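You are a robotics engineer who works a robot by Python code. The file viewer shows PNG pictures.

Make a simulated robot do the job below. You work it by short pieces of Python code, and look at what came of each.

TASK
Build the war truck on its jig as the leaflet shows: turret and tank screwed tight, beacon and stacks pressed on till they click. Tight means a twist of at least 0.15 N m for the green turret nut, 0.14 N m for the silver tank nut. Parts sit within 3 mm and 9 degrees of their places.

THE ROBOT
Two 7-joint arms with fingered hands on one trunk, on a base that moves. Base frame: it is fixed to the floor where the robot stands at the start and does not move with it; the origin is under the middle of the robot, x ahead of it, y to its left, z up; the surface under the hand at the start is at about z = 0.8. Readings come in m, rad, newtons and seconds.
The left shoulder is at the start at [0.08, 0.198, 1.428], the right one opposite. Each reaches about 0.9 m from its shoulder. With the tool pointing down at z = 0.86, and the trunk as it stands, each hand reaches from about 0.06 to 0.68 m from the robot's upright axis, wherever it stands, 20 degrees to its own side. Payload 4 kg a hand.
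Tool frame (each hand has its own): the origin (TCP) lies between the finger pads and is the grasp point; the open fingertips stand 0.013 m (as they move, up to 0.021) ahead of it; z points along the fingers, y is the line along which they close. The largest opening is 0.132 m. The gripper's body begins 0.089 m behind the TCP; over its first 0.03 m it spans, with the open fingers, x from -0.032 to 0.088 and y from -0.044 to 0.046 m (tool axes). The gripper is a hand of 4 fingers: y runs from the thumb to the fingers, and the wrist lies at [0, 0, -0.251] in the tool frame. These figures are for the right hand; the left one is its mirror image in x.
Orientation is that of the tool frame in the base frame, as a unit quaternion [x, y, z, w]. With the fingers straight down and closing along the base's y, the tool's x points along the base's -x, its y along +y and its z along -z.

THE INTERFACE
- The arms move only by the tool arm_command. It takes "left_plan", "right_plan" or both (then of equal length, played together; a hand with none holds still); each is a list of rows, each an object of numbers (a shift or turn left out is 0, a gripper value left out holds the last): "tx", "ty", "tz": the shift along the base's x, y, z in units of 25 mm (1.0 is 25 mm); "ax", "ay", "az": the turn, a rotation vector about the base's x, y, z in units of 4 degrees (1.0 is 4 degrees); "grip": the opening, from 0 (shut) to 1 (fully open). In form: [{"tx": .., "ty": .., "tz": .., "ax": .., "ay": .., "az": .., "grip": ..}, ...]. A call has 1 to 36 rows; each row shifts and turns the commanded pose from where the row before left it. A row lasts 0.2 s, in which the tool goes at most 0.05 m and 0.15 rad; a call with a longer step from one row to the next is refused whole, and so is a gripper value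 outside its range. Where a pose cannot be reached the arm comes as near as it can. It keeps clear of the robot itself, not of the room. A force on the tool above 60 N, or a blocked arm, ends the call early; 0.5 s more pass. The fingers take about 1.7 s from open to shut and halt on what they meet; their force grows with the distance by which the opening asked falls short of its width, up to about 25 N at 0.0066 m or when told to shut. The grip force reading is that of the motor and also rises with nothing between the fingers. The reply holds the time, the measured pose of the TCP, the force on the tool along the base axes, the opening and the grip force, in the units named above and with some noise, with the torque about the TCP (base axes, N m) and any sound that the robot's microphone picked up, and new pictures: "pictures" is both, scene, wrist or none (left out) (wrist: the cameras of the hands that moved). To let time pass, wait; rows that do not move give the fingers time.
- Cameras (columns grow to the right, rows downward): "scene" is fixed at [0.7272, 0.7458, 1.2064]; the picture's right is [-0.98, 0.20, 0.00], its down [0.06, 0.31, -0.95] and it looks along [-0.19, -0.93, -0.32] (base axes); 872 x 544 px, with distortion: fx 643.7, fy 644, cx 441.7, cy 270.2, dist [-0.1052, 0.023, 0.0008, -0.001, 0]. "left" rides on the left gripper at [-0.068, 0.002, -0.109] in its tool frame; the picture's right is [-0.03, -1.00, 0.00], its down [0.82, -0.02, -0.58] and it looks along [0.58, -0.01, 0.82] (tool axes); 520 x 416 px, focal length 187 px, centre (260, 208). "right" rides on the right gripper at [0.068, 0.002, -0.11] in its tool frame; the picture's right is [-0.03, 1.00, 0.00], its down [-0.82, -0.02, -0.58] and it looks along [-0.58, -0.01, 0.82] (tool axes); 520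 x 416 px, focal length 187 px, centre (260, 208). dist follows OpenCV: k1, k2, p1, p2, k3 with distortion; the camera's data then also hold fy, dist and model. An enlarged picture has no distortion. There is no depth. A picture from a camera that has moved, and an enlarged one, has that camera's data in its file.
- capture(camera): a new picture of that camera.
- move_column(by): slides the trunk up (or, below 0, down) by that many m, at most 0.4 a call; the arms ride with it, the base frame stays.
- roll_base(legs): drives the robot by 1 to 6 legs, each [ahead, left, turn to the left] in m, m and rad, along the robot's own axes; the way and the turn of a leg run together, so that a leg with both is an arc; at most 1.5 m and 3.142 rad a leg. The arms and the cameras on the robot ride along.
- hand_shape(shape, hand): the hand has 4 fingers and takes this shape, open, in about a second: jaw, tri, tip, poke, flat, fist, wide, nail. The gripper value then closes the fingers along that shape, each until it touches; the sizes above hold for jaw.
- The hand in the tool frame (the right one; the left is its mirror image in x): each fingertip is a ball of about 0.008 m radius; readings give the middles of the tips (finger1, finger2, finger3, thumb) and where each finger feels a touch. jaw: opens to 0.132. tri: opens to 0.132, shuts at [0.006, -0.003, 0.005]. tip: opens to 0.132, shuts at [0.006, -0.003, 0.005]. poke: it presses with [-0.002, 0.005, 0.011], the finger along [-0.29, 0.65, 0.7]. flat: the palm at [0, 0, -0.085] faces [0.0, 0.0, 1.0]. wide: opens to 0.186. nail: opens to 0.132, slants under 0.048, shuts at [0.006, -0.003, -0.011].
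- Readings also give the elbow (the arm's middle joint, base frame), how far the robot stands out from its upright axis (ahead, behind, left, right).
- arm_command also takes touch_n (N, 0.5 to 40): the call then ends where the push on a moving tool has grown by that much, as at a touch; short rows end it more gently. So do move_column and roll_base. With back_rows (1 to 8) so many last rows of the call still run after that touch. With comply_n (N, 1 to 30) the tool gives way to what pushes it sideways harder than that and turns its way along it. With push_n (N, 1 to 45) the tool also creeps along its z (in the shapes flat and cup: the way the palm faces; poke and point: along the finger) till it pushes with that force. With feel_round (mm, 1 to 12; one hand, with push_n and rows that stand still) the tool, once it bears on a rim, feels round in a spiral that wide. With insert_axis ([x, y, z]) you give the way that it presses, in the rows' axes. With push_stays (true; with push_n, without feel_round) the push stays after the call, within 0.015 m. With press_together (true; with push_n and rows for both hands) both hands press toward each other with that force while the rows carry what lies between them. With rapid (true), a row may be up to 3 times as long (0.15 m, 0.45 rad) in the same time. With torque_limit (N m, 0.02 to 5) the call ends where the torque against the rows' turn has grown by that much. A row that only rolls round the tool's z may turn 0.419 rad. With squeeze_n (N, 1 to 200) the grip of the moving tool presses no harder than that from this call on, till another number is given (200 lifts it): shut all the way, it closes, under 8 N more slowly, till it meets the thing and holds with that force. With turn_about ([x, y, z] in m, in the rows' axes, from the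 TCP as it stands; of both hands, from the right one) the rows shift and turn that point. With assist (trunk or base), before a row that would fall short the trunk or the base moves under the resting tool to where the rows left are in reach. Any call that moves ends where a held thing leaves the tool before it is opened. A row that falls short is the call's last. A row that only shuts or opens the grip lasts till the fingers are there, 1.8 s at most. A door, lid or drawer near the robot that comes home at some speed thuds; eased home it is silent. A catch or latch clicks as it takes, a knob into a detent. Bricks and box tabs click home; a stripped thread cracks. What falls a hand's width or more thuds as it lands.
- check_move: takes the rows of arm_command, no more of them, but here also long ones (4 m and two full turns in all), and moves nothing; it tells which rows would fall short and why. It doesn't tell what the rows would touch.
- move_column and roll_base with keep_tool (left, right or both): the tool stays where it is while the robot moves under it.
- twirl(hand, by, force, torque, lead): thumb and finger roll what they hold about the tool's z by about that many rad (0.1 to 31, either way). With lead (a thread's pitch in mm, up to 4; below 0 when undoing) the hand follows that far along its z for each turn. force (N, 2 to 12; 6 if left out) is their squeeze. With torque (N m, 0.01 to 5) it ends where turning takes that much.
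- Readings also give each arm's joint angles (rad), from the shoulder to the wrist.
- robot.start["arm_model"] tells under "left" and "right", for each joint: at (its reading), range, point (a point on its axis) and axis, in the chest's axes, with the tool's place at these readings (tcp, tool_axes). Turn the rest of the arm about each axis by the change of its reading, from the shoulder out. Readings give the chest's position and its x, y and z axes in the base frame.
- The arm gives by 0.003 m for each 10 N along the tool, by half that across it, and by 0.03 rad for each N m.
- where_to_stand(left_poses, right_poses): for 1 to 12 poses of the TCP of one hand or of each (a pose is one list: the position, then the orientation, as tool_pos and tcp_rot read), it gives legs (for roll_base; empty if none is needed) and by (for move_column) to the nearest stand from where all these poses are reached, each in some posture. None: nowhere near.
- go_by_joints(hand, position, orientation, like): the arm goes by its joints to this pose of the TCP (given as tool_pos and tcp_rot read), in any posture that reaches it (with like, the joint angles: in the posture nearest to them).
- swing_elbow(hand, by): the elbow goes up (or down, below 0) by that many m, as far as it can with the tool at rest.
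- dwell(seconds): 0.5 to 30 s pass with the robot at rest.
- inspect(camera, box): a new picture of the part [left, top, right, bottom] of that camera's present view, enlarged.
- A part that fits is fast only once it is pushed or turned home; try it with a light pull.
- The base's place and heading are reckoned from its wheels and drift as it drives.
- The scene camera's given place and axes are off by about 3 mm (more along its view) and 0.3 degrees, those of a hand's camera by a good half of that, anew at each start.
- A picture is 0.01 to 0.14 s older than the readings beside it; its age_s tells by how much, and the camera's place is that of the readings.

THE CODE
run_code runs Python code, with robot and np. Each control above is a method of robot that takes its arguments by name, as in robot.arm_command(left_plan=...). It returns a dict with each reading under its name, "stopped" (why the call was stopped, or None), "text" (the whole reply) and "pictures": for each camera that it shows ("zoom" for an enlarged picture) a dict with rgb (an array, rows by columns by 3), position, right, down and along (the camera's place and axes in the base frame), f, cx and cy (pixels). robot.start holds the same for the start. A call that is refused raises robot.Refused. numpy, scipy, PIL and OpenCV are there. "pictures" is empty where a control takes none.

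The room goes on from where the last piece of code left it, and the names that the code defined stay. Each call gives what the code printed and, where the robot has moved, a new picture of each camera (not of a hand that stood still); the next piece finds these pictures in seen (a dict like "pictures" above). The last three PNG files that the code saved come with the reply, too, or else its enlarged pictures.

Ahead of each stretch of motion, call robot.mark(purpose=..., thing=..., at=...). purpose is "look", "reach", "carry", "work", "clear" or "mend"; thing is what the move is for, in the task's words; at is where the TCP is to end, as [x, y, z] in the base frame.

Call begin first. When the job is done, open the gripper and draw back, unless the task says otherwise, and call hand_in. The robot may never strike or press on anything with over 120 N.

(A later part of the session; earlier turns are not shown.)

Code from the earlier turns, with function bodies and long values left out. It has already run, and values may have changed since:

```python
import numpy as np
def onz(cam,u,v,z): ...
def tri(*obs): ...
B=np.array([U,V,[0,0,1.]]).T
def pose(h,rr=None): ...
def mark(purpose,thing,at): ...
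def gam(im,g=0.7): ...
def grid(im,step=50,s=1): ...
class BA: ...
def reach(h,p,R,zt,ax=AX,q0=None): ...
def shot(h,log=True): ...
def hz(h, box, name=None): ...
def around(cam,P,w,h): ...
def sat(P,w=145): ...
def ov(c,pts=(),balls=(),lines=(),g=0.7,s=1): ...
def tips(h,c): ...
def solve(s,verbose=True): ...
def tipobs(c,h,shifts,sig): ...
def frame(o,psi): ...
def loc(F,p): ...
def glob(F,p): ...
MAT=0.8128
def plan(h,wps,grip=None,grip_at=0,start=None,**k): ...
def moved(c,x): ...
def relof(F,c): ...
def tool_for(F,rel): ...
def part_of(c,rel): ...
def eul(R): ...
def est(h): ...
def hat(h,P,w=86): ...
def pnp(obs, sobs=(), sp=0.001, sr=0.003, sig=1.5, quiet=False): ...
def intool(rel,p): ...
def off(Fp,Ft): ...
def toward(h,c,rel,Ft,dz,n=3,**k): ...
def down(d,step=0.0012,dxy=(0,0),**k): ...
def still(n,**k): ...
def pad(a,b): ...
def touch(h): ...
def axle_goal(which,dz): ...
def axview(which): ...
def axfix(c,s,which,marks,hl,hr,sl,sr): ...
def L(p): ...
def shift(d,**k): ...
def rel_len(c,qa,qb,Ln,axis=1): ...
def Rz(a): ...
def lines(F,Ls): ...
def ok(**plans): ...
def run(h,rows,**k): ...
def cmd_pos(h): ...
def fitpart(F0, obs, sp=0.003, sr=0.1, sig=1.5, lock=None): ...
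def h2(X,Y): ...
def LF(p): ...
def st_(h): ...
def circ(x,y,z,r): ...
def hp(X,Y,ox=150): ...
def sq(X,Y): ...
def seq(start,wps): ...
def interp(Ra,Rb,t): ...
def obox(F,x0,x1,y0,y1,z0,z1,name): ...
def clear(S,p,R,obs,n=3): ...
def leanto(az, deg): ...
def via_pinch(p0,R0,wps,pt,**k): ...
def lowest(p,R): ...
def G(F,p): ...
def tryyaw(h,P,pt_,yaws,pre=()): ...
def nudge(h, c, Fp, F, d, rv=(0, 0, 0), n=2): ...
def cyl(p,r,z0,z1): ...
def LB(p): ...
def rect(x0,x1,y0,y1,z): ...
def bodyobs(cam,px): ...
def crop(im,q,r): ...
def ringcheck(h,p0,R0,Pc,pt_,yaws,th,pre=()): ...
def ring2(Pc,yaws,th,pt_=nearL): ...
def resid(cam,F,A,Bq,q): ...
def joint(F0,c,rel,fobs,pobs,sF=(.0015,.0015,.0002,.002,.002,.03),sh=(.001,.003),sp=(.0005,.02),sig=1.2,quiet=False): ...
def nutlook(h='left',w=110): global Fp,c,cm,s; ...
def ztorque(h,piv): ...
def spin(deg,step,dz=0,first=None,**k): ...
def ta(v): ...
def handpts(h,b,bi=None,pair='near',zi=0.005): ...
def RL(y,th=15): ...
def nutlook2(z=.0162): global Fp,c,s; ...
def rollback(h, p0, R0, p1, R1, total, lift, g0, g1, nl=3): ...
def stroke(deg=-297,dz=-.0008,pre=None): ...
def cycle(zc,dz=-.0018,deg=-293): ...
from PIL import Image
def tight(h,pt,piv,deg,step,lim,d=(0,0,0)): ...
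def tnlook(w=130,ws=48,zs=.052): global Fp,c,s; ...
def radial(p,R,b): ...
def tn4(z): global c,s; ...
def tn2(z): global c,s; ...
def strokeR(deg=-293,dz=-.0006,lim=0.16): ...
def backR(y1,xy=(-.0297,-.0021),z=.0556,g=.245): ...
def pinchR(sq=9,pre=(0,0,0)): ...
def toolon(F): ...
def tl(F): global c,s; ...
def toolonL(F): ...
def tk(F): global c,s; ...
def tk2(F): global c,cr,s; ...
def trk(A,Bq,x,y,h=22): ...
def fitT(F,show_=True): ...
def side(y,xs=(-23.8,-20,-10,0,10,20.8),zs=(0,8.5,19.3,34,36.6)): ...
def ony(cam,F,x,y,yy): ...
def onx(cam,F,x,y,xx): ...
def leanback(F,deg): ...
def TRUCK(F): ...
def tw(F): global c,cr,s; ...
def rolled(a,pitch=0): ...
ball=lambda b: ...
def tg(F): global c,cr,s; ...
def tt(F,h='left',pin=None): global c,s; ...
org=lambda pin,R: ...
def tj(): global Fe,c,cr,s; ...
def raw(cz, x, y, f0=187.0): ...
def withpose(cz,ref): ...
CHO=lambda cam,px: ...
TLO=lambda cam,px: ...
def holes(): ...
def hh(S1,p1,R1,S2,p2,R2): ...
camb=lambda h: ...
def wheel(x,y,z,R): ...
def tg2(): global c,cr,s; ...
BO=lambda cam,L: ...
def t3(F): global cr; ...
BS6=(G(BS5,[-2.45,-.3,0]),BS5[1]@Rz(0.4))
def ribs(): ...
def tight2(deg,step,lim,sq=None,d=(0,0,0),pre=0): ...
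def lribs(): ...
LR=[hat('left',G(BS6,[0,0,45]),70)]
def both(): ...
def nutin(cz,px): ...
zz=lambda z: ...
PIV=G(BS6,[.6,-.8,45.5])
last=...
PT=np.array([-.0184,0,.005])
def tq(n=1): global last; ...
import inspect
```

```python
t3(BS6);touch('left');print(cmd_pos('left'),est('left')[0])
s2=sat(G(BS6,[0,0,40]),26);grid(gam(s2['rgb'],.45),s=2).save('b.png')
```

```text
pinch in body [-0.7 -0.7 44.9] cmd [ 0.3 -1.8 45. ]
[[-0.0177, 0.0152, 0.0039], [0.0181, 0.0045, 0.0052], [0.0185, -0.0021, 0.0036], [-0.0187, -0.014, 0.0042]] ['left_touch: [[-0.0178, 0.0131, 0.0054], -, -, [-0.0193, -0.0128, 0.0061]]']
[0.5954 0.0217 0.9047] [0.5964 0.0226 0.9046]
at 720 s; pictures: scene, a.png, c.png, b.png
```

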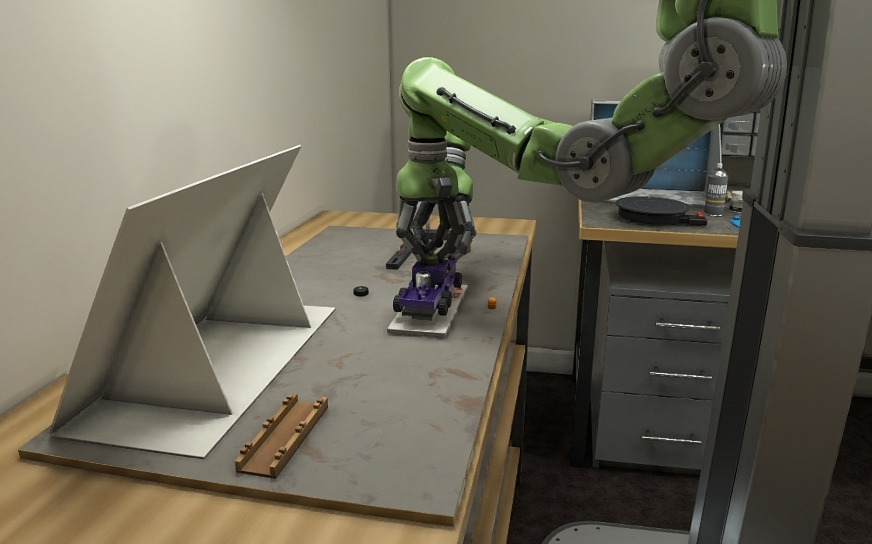

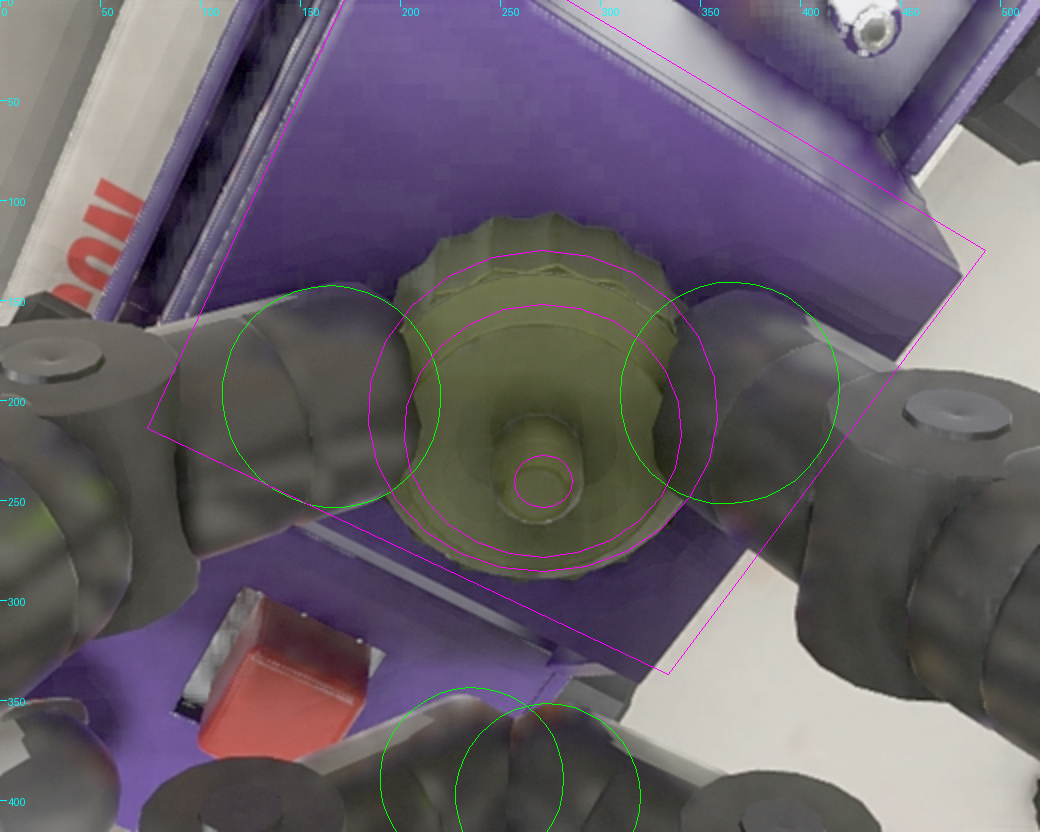

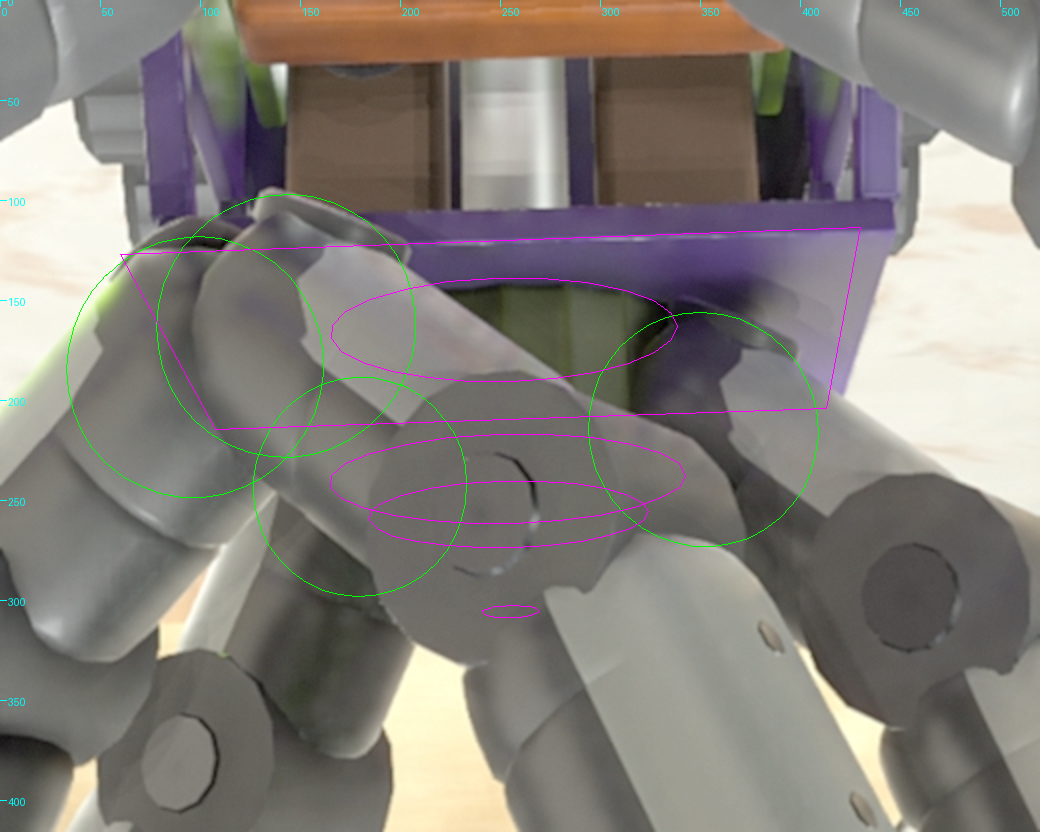

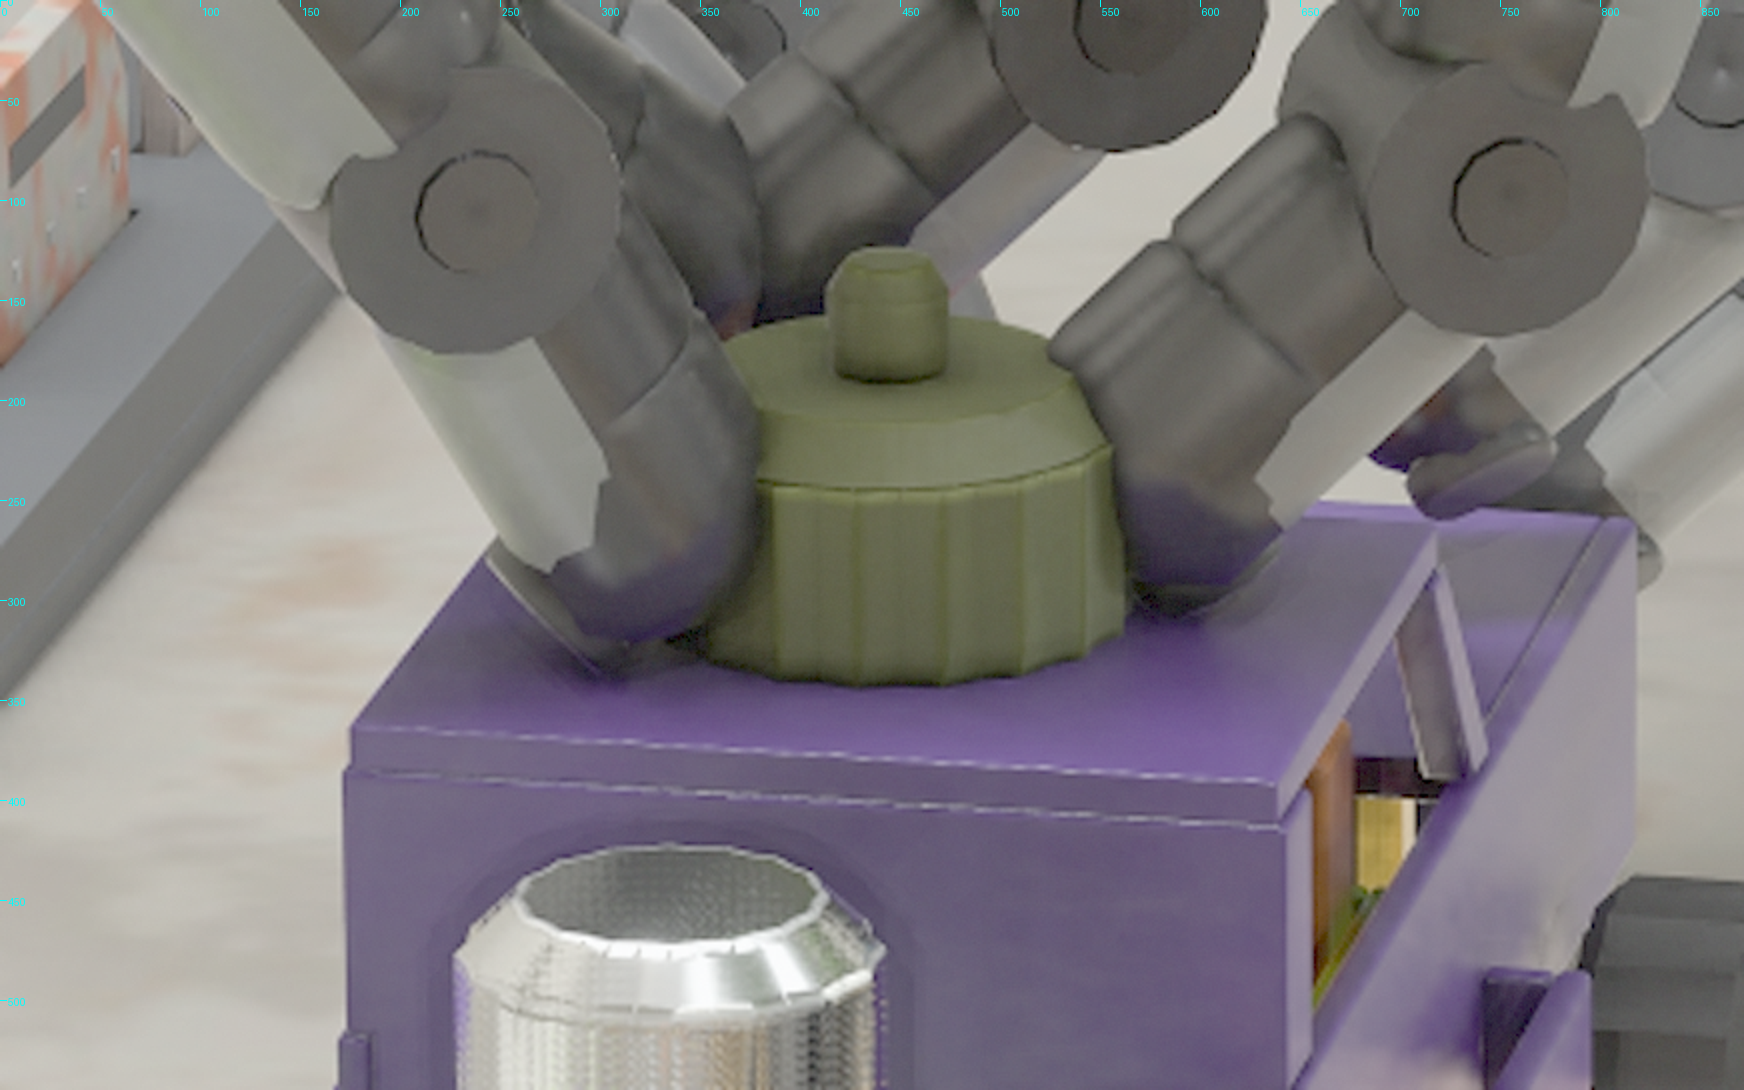

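```python
print([(a*1000).round(1) for a in nutin(LR[-1],(274,268))])
R=est('left')[1];d=R@np.array([.0009,0,0]);d[2]=.0012
mark('mend','turret nut',cmd_pos('left')+d)
run('left',[shift(d/2),shift(d/2)]+still(4));touch('left');print(last.get('left_mean force'),ztorque('left',PIV));both()
```

```text
[array([-16.7,   0.2,   5. ]), array([ 0.6, -0.2, 44.9])]
t 721.2 stopped: None
left [0.5965 0.0218 0.9048] yaw,pitch,roll [119.4  -0.9  -1.6] F [-1.6  2.6  0.3] M [ 0.04  0.03 -0.02] w 0.0091 gf 12.0 q [-0.54 -0.15  0.83  1.25  2.24  2.42  0.13]
["left joints allow a turn about the tool's z of: [3.316, -3.142]"]
[[-0.0177, 0.0152, 0.0039], [0.0184, 0.0049, 0.0033], [0.0185, -0.0021, 0.0036], [-0.0182, -0.0146, 0.0055]] ['left_touch: [[-0.0182, 0.0133, 0.0047], -, -, [-0.019, -0.0121, 0.0055]]']
[0.2, 3.68, 0.22] -0.02152979608362444
at 721 s; pictures: scene, a.png
```

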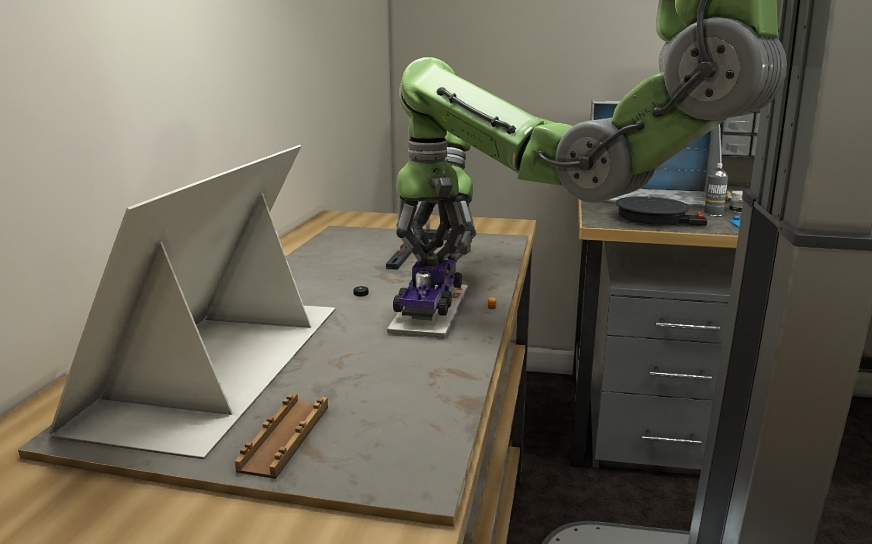

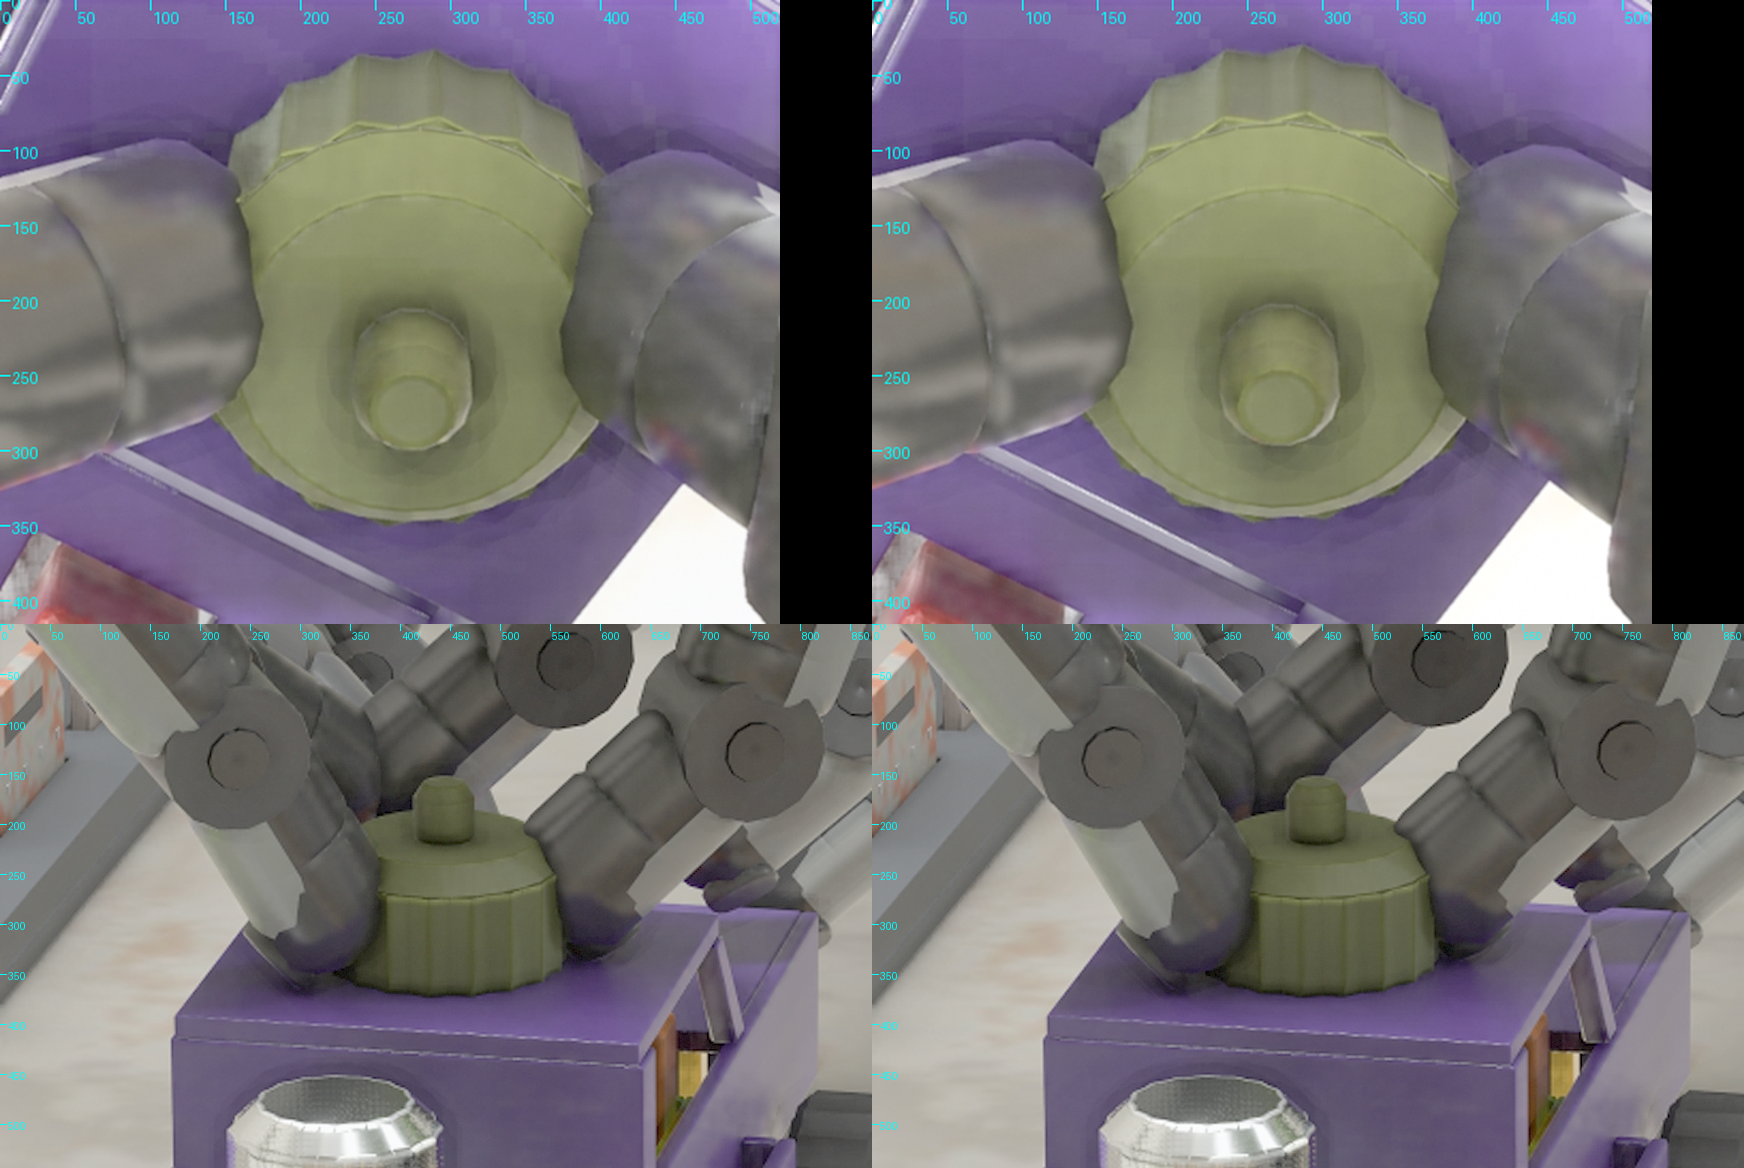

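```python
PT=np.array([-.0172,0,.005]);PIV=G(BS6,[.6,-.3,45.5])
mark('work','turret nut',pose('left')[0])
tight2(-13,1.85,0.2,sq=11.5,d=(0,0,.0003));tq(1);both()
```

```text
t 723.1 stopped: None
left [0.5927 0.0191 0.9062] yaw,pitch,roll [106.4  -0.4  -2. ] F [-0.5 -0.4  0. ] M [-0.08 -0.04  0.09] w 0.0093 gf 11.3 q [-0.55 -0.18  0.86  1.22  2.25  2.41 -0.08]
["left joints allow a turn about the tool's z of: [3.142, -3.316]"]
[[-0.0186, 0.0138, 0.0043], [0.0184, 0.0049, 0.0033], [0.0183, -0.0036, 0.0038], [-0.0182, -0.0146, 0.0055]] ['left_touch: [[-0.019, 0.0123, 0.0038], -, -, [-0.019, -0.0127, 0.0049]]']
torque 0.08 right F [ 0.8 -0.9  0.3]
torque at rest [0.08 0.14] mean F [-1.02, -0.21, -0.18]
at 724 s; pictures: scene, left, a.png
```

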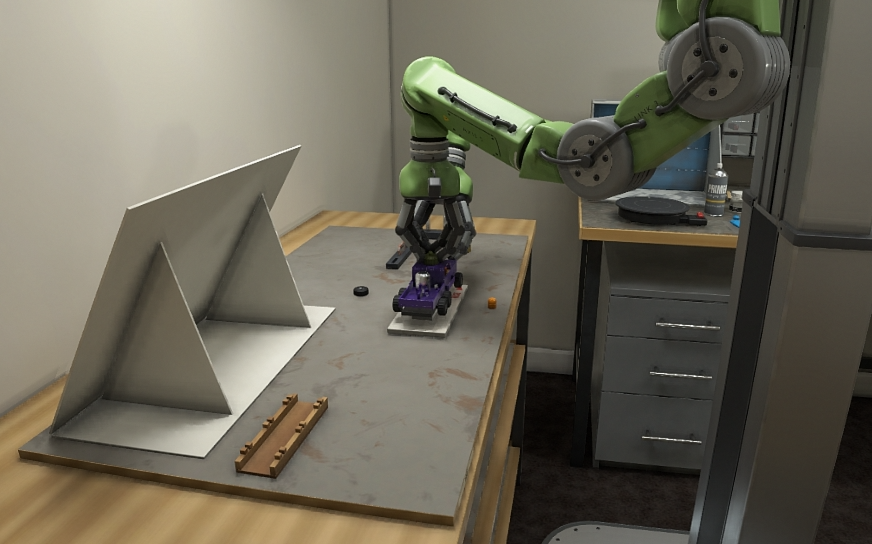

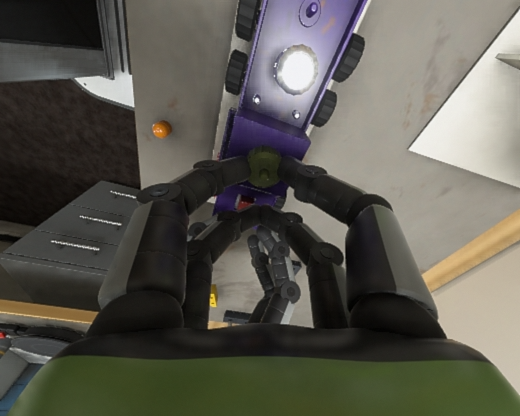

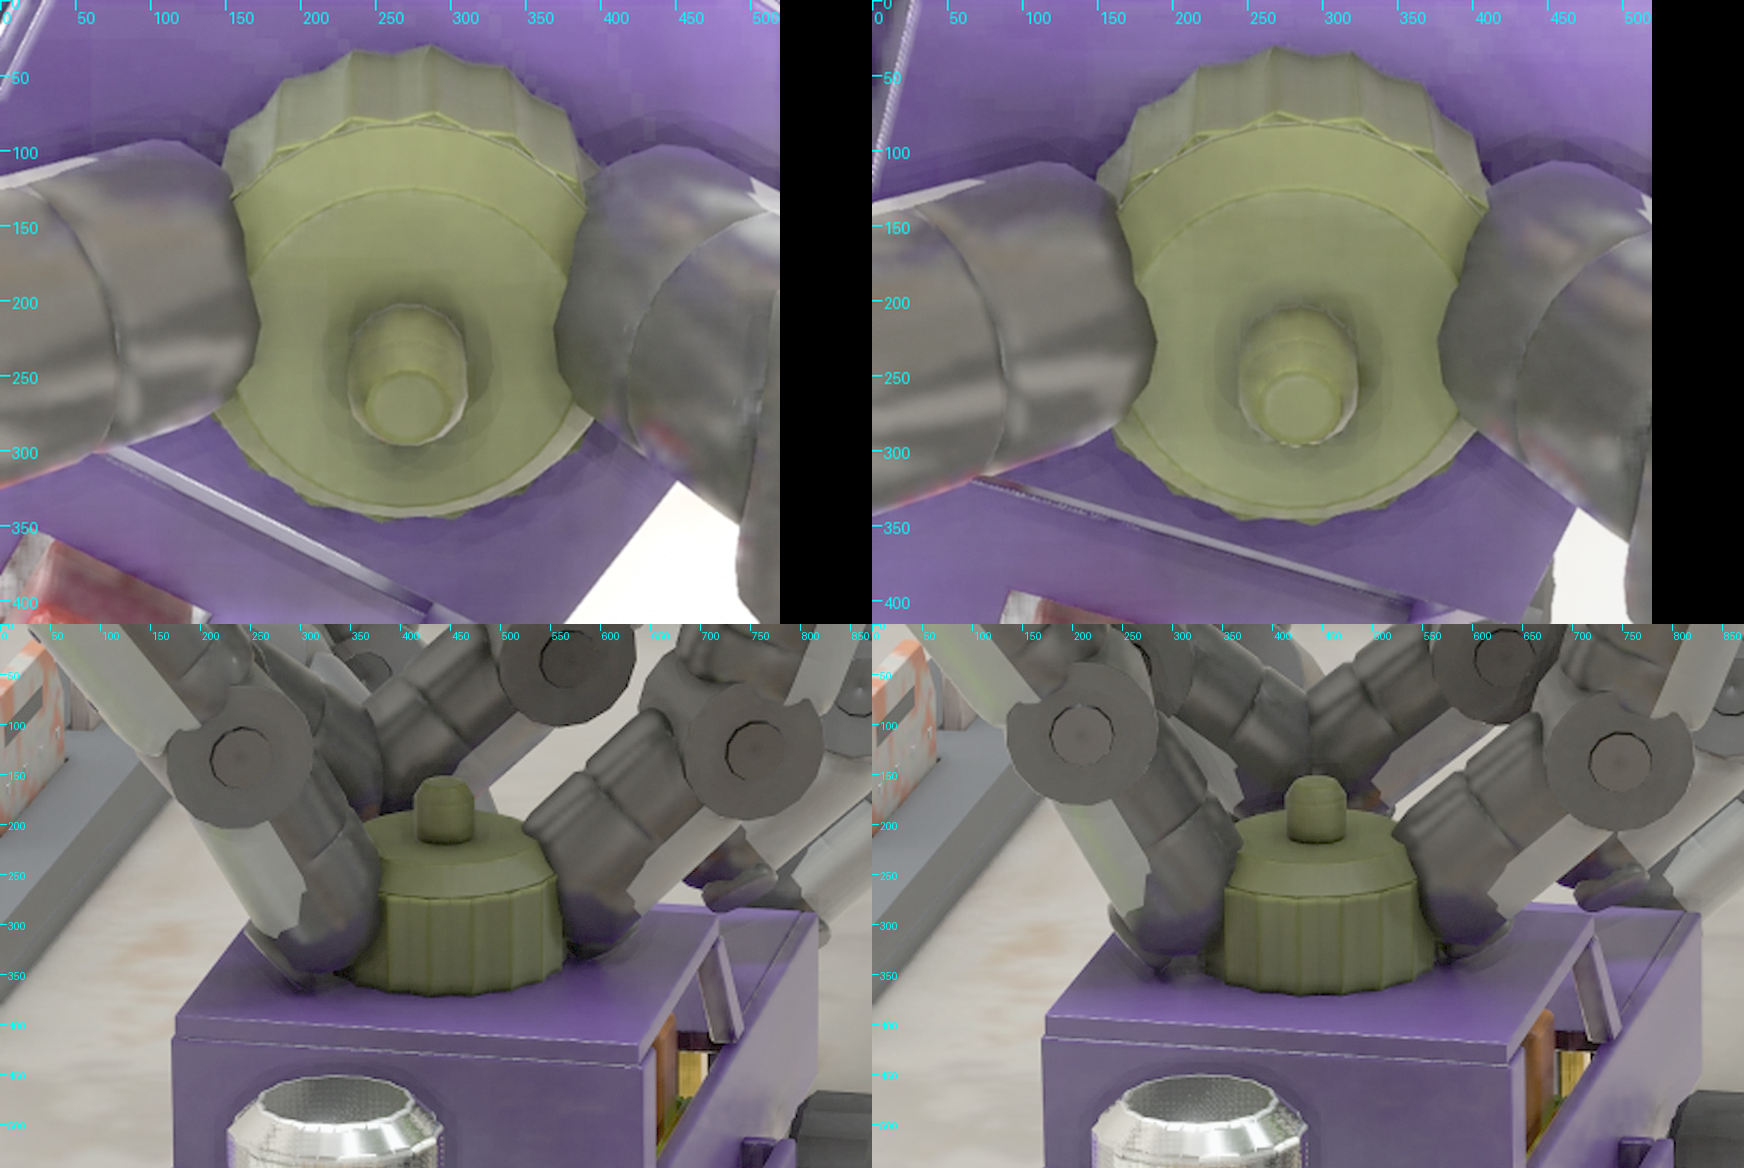

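```python
r_=robot.capture(camera='left');print([k for k in r_.keys()])
def tqs(n=3):
    global last
    a=[ztorque('left',PIV)]
    for i in range(n): last=robot.dwell(seconds=0.5);a.append(ztorque('left',PIV))
    print('torque at rest',np.round(a,3),round(np.mean(a),3),'mean F',last.get('left_mean force'));return np.mean(a)
tight2(-5,1.25,0.12);tqs(3);both()
```

```text
['stopped', 'text', 'taken', 'pictures']
t 724.9 stopped: None
left [0.5908 0.0183 0.906 ] yaw,pitch,roll [101.5  -0.4  -2. ] F [-0.2  0.1 -0.5] M [-0.01  0.02  0.22] w 0.0093 gf 11.5 q [-0.55 -0.18  0.88  1.21  2.26  2.41 -0.16]
["left joints allow a turn about the tool's z of: [2.967, -3.316]"]
[[-0.0181, 0.0149, 0.0039], [0.0184, 0.0049, 0.0033], [0.0183, -0.0036, 0.0038], [-0.0182, -0.0146, 0.0055]] ['left_touch: [[-0.0193, 0.0127, 0.0041], -, -, [-0.0187, -0.0132, 0.0043]]']
torque 0.217 right F [-0.2 -1.3 -0.4]
torque at rest [0.217 0.144 0.117 0.179] 0.164 mean F [-0.82, -0.74, 0.12]
at 726 s; pictures: scene, left, a.png
```

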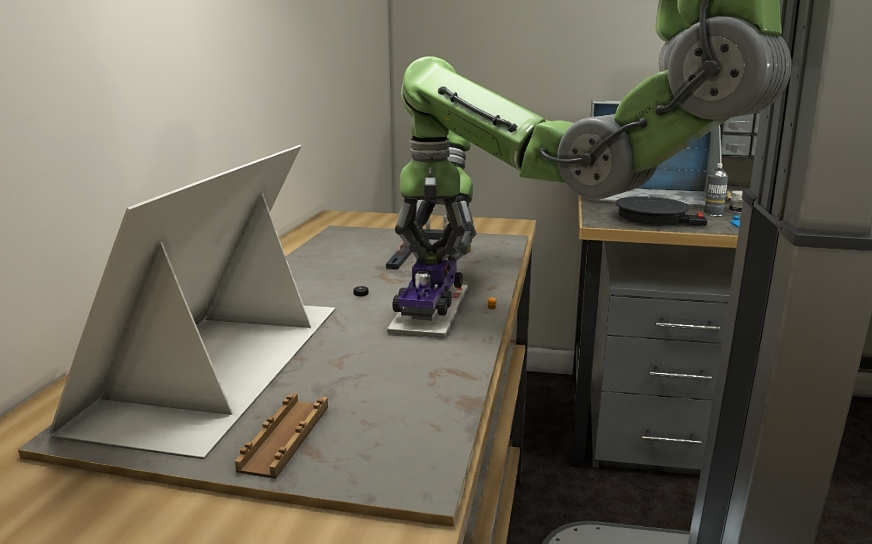

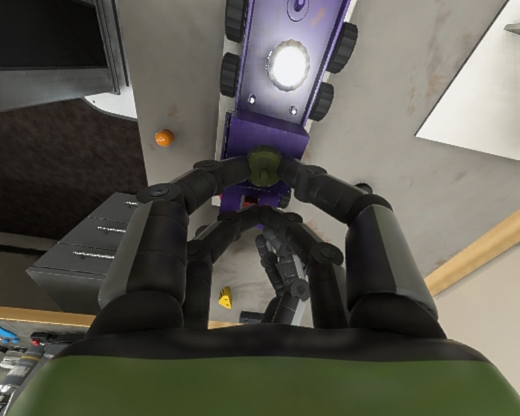

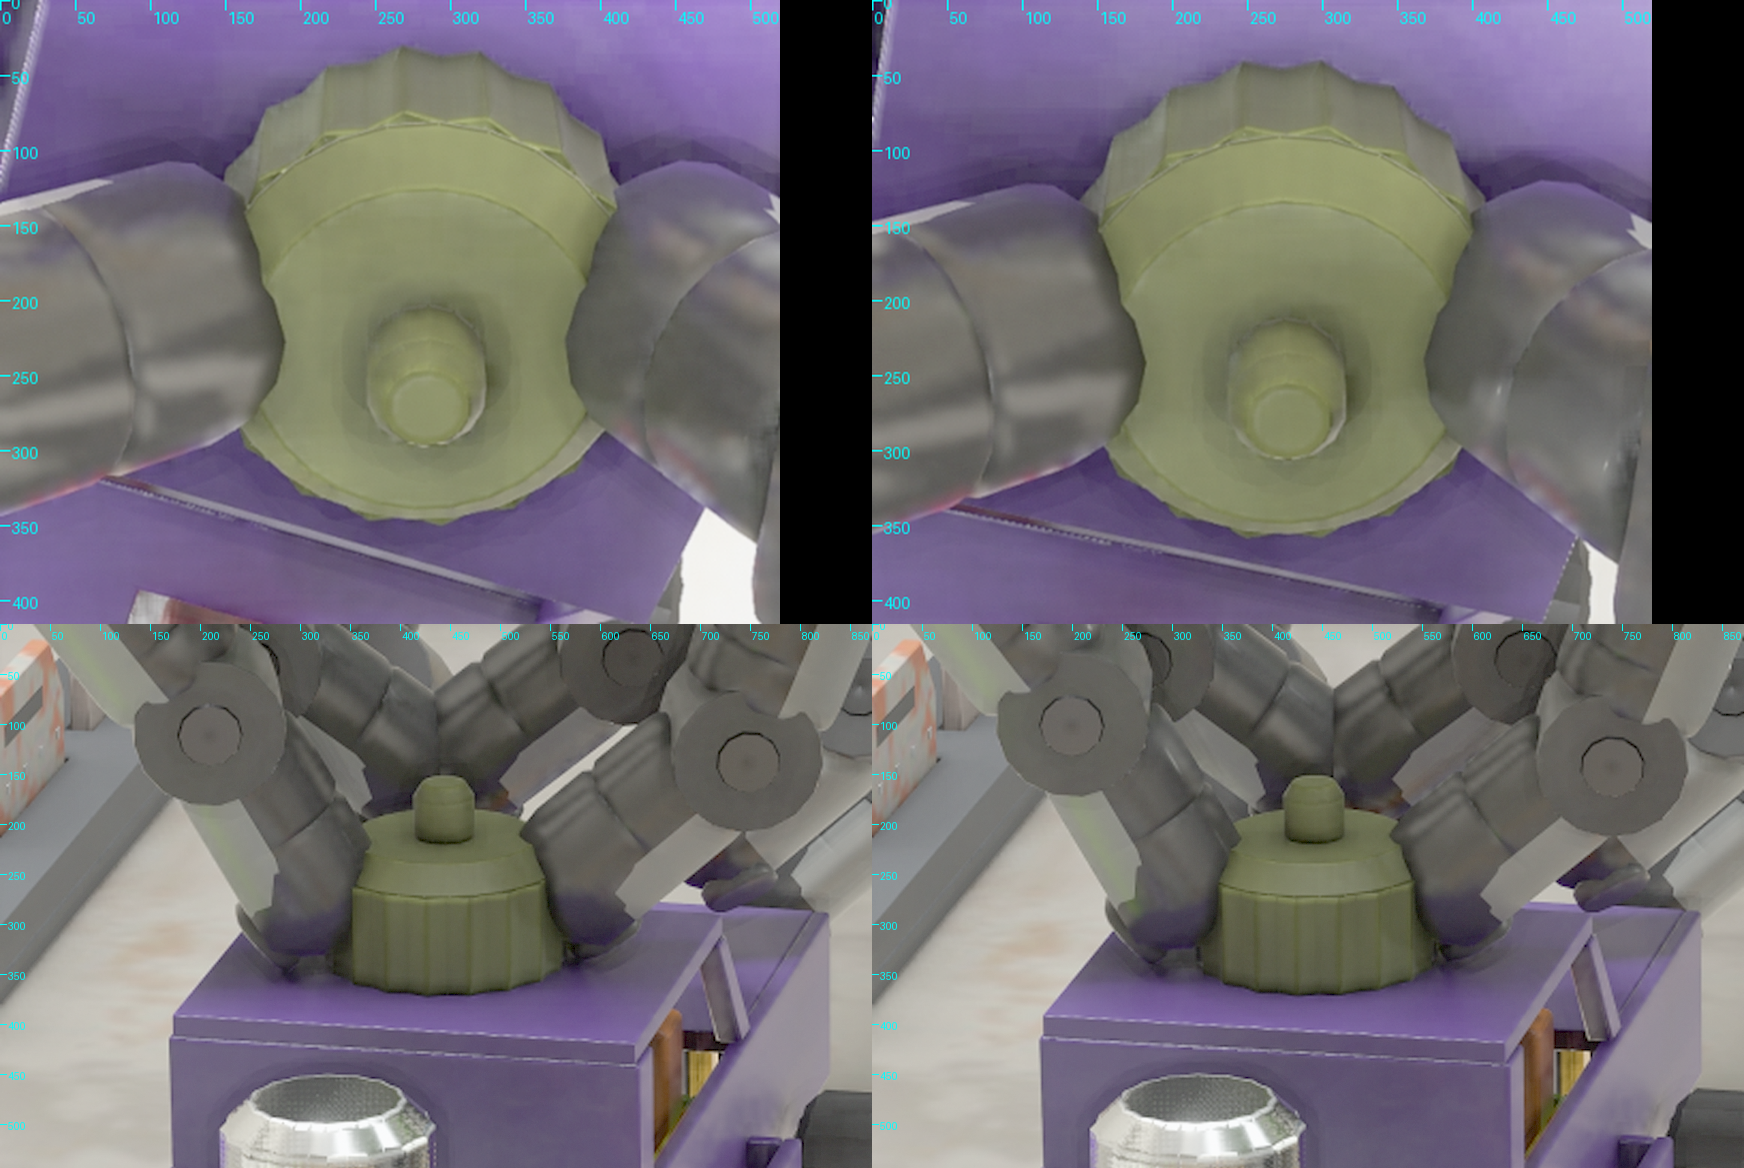

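```python
tight2(-4.5,1.1,0.14,sq=12.5);TQ1=tqs(5);both()
```

```text
t 727.5 stopped: None
left [0.5898 0.0202 0.9061] yaw,pitch,roll [97.1 -0.3 -2. ] F [-1.5  1.7 -0.2] M [-0.01 -0.02  0.1 ] w 0.0094 gf 12.2 q [-0.55 -0.2   0.89  1.21  2.26  2.4  -0.24]
["left joints allow a turn about the tool's z of: [2.967, -3.491]"]
[[-0.0181, 0.0149, 0.0039], [0.0184, 0.0049, 0.0033], [0.0183, -0.0029, 0.0041], [-0.0182, -0.0146, 0.0055]] ['left_touch: [[-0.0174, 0.0119, 0.0055], -, -, [-0.0193, -0.0136, 0.0044]]']
torque 0.078 right F [-0.  -0.2 -0.5]
torque at rest [0.078 0.065 0.092 0.045 0.103 0.084] 0.078 mean F [-0.76, 2.47, 0.2]
at 730 s; pictures: scene, left, a.png
```

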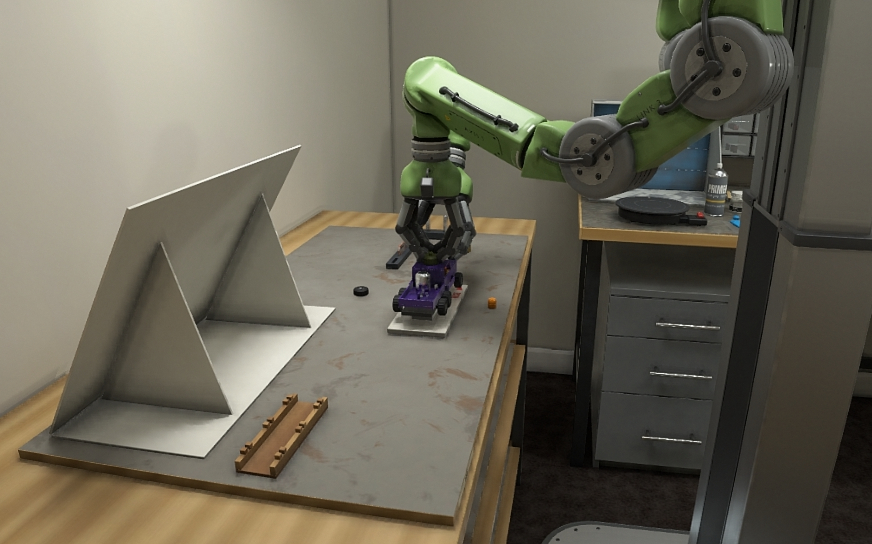

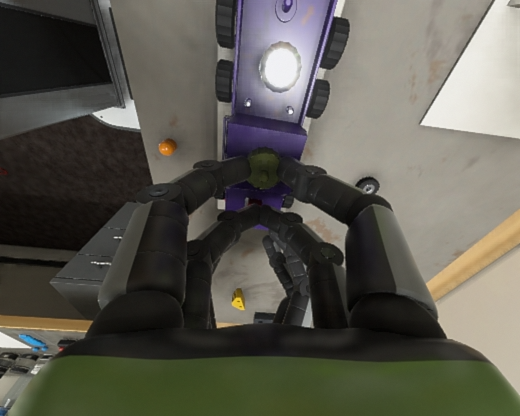

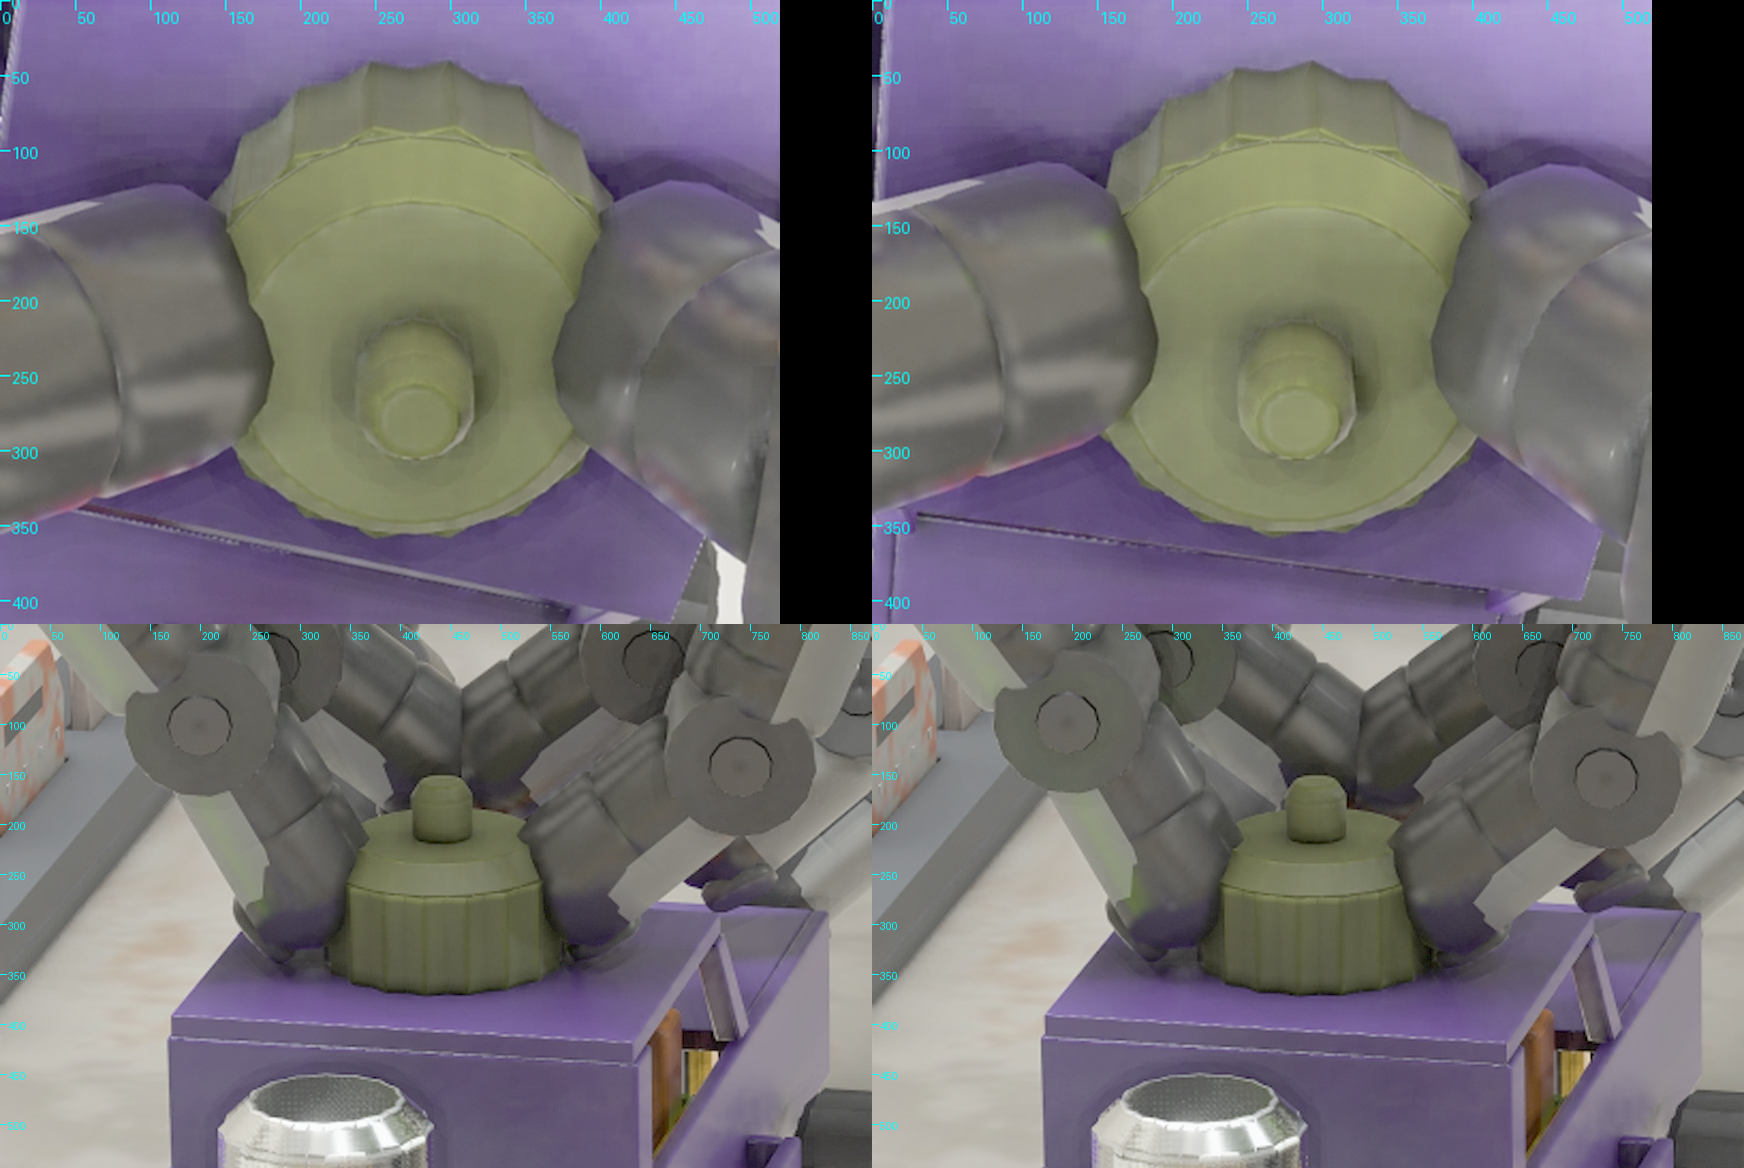

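```python
BE=np.array([.517,.03,MAT+.008]);TY=np.array([.72,-.007,MAT+.006])
cb=hat('left',BE,50);sb=sat(BE,30);ct=hat('left',TY,60);st=sat(TY,30)
W=Image.new('RGB',(1744,1168))
W.paste(ov(cb,g=.6,s=1).resize((780,624),Image.LANCZOS),(0,0));W.paste(ov(ct,g=.5,s=1).resize((780,624),Image.LANCZOS),(872,0))
W.paste(ov(sb,g=.6,s=1),(0,624));W.paste(ov(st,g=.45,s=1),(872,624));W.save('a.png')
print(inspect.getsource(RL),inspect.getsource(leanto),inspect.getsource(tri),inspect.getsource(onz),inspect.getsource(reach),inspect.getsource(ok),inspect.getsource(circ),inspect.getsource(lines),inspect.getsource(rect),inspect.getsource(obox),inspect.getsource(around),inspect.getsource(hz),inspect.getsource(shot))
print(B)
```

```text
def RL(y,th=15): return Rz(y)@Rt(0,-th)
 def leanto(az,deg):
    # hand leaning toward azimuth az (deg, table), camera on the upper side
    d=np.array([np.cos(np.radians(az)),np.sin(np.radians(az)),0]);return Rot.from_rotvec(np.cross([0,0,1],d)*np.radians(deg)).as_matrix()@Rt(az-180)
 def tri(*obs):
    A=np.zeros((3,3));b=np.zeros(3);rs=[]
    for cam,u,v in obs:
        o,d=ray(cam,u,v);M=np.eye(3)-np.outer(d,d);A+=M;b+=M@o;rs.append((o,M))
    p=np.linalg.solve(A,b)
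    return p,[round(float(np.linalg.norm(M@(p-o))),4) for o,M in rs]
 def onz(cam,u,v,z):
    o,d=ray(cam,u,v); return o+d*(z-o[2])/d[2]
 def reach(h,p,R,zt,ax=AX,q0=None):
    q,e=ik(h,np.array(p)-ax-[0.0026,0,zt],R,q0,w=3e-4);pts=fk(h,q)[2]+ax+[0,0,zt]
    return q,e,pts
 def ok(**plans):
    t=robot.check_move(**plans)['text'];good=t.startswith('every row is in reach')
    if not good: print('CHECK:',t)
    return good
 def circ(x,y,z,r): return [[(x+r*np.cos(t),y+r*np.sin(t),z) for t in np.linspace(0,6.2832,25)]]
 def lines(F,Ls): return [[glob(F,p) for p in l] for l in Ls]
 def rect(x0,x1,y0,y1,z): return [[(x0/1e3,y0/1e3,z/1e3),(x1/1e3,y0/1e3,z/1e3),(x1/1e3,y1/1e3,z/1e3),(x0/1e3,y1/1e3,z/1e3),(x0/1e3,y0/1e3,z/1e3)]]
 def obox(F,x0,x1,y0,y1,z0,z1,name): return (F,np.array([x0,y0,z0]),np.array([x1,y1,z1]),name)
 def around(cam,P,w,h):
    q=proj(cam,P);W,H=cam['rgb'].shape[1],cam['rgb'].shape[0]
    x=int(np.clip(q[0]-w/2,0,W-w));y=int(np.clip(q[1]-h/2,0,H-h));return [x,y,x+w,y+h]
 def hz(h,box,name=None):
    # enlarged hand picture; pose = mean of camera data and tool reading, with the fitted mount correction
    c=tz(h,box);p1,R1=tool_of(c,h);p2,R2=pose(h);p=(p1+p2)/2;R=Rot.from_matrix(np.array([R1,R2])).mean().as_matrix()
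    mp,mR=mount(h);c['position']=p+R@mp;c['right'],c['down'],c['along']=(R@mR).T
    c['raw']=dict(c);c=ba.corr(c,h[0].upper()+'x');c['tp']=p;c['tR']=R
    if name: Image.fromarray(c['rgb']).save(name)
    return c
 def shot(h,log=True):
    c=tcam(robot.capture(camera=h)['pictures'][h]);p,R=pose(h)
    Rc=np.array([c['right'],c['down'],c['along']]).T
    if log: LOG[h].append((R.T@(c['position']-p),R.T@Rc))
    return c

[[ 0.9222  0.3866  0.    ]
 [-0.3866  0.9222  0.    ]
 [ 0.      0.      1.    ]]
at 730 s; pictures: a.png
```

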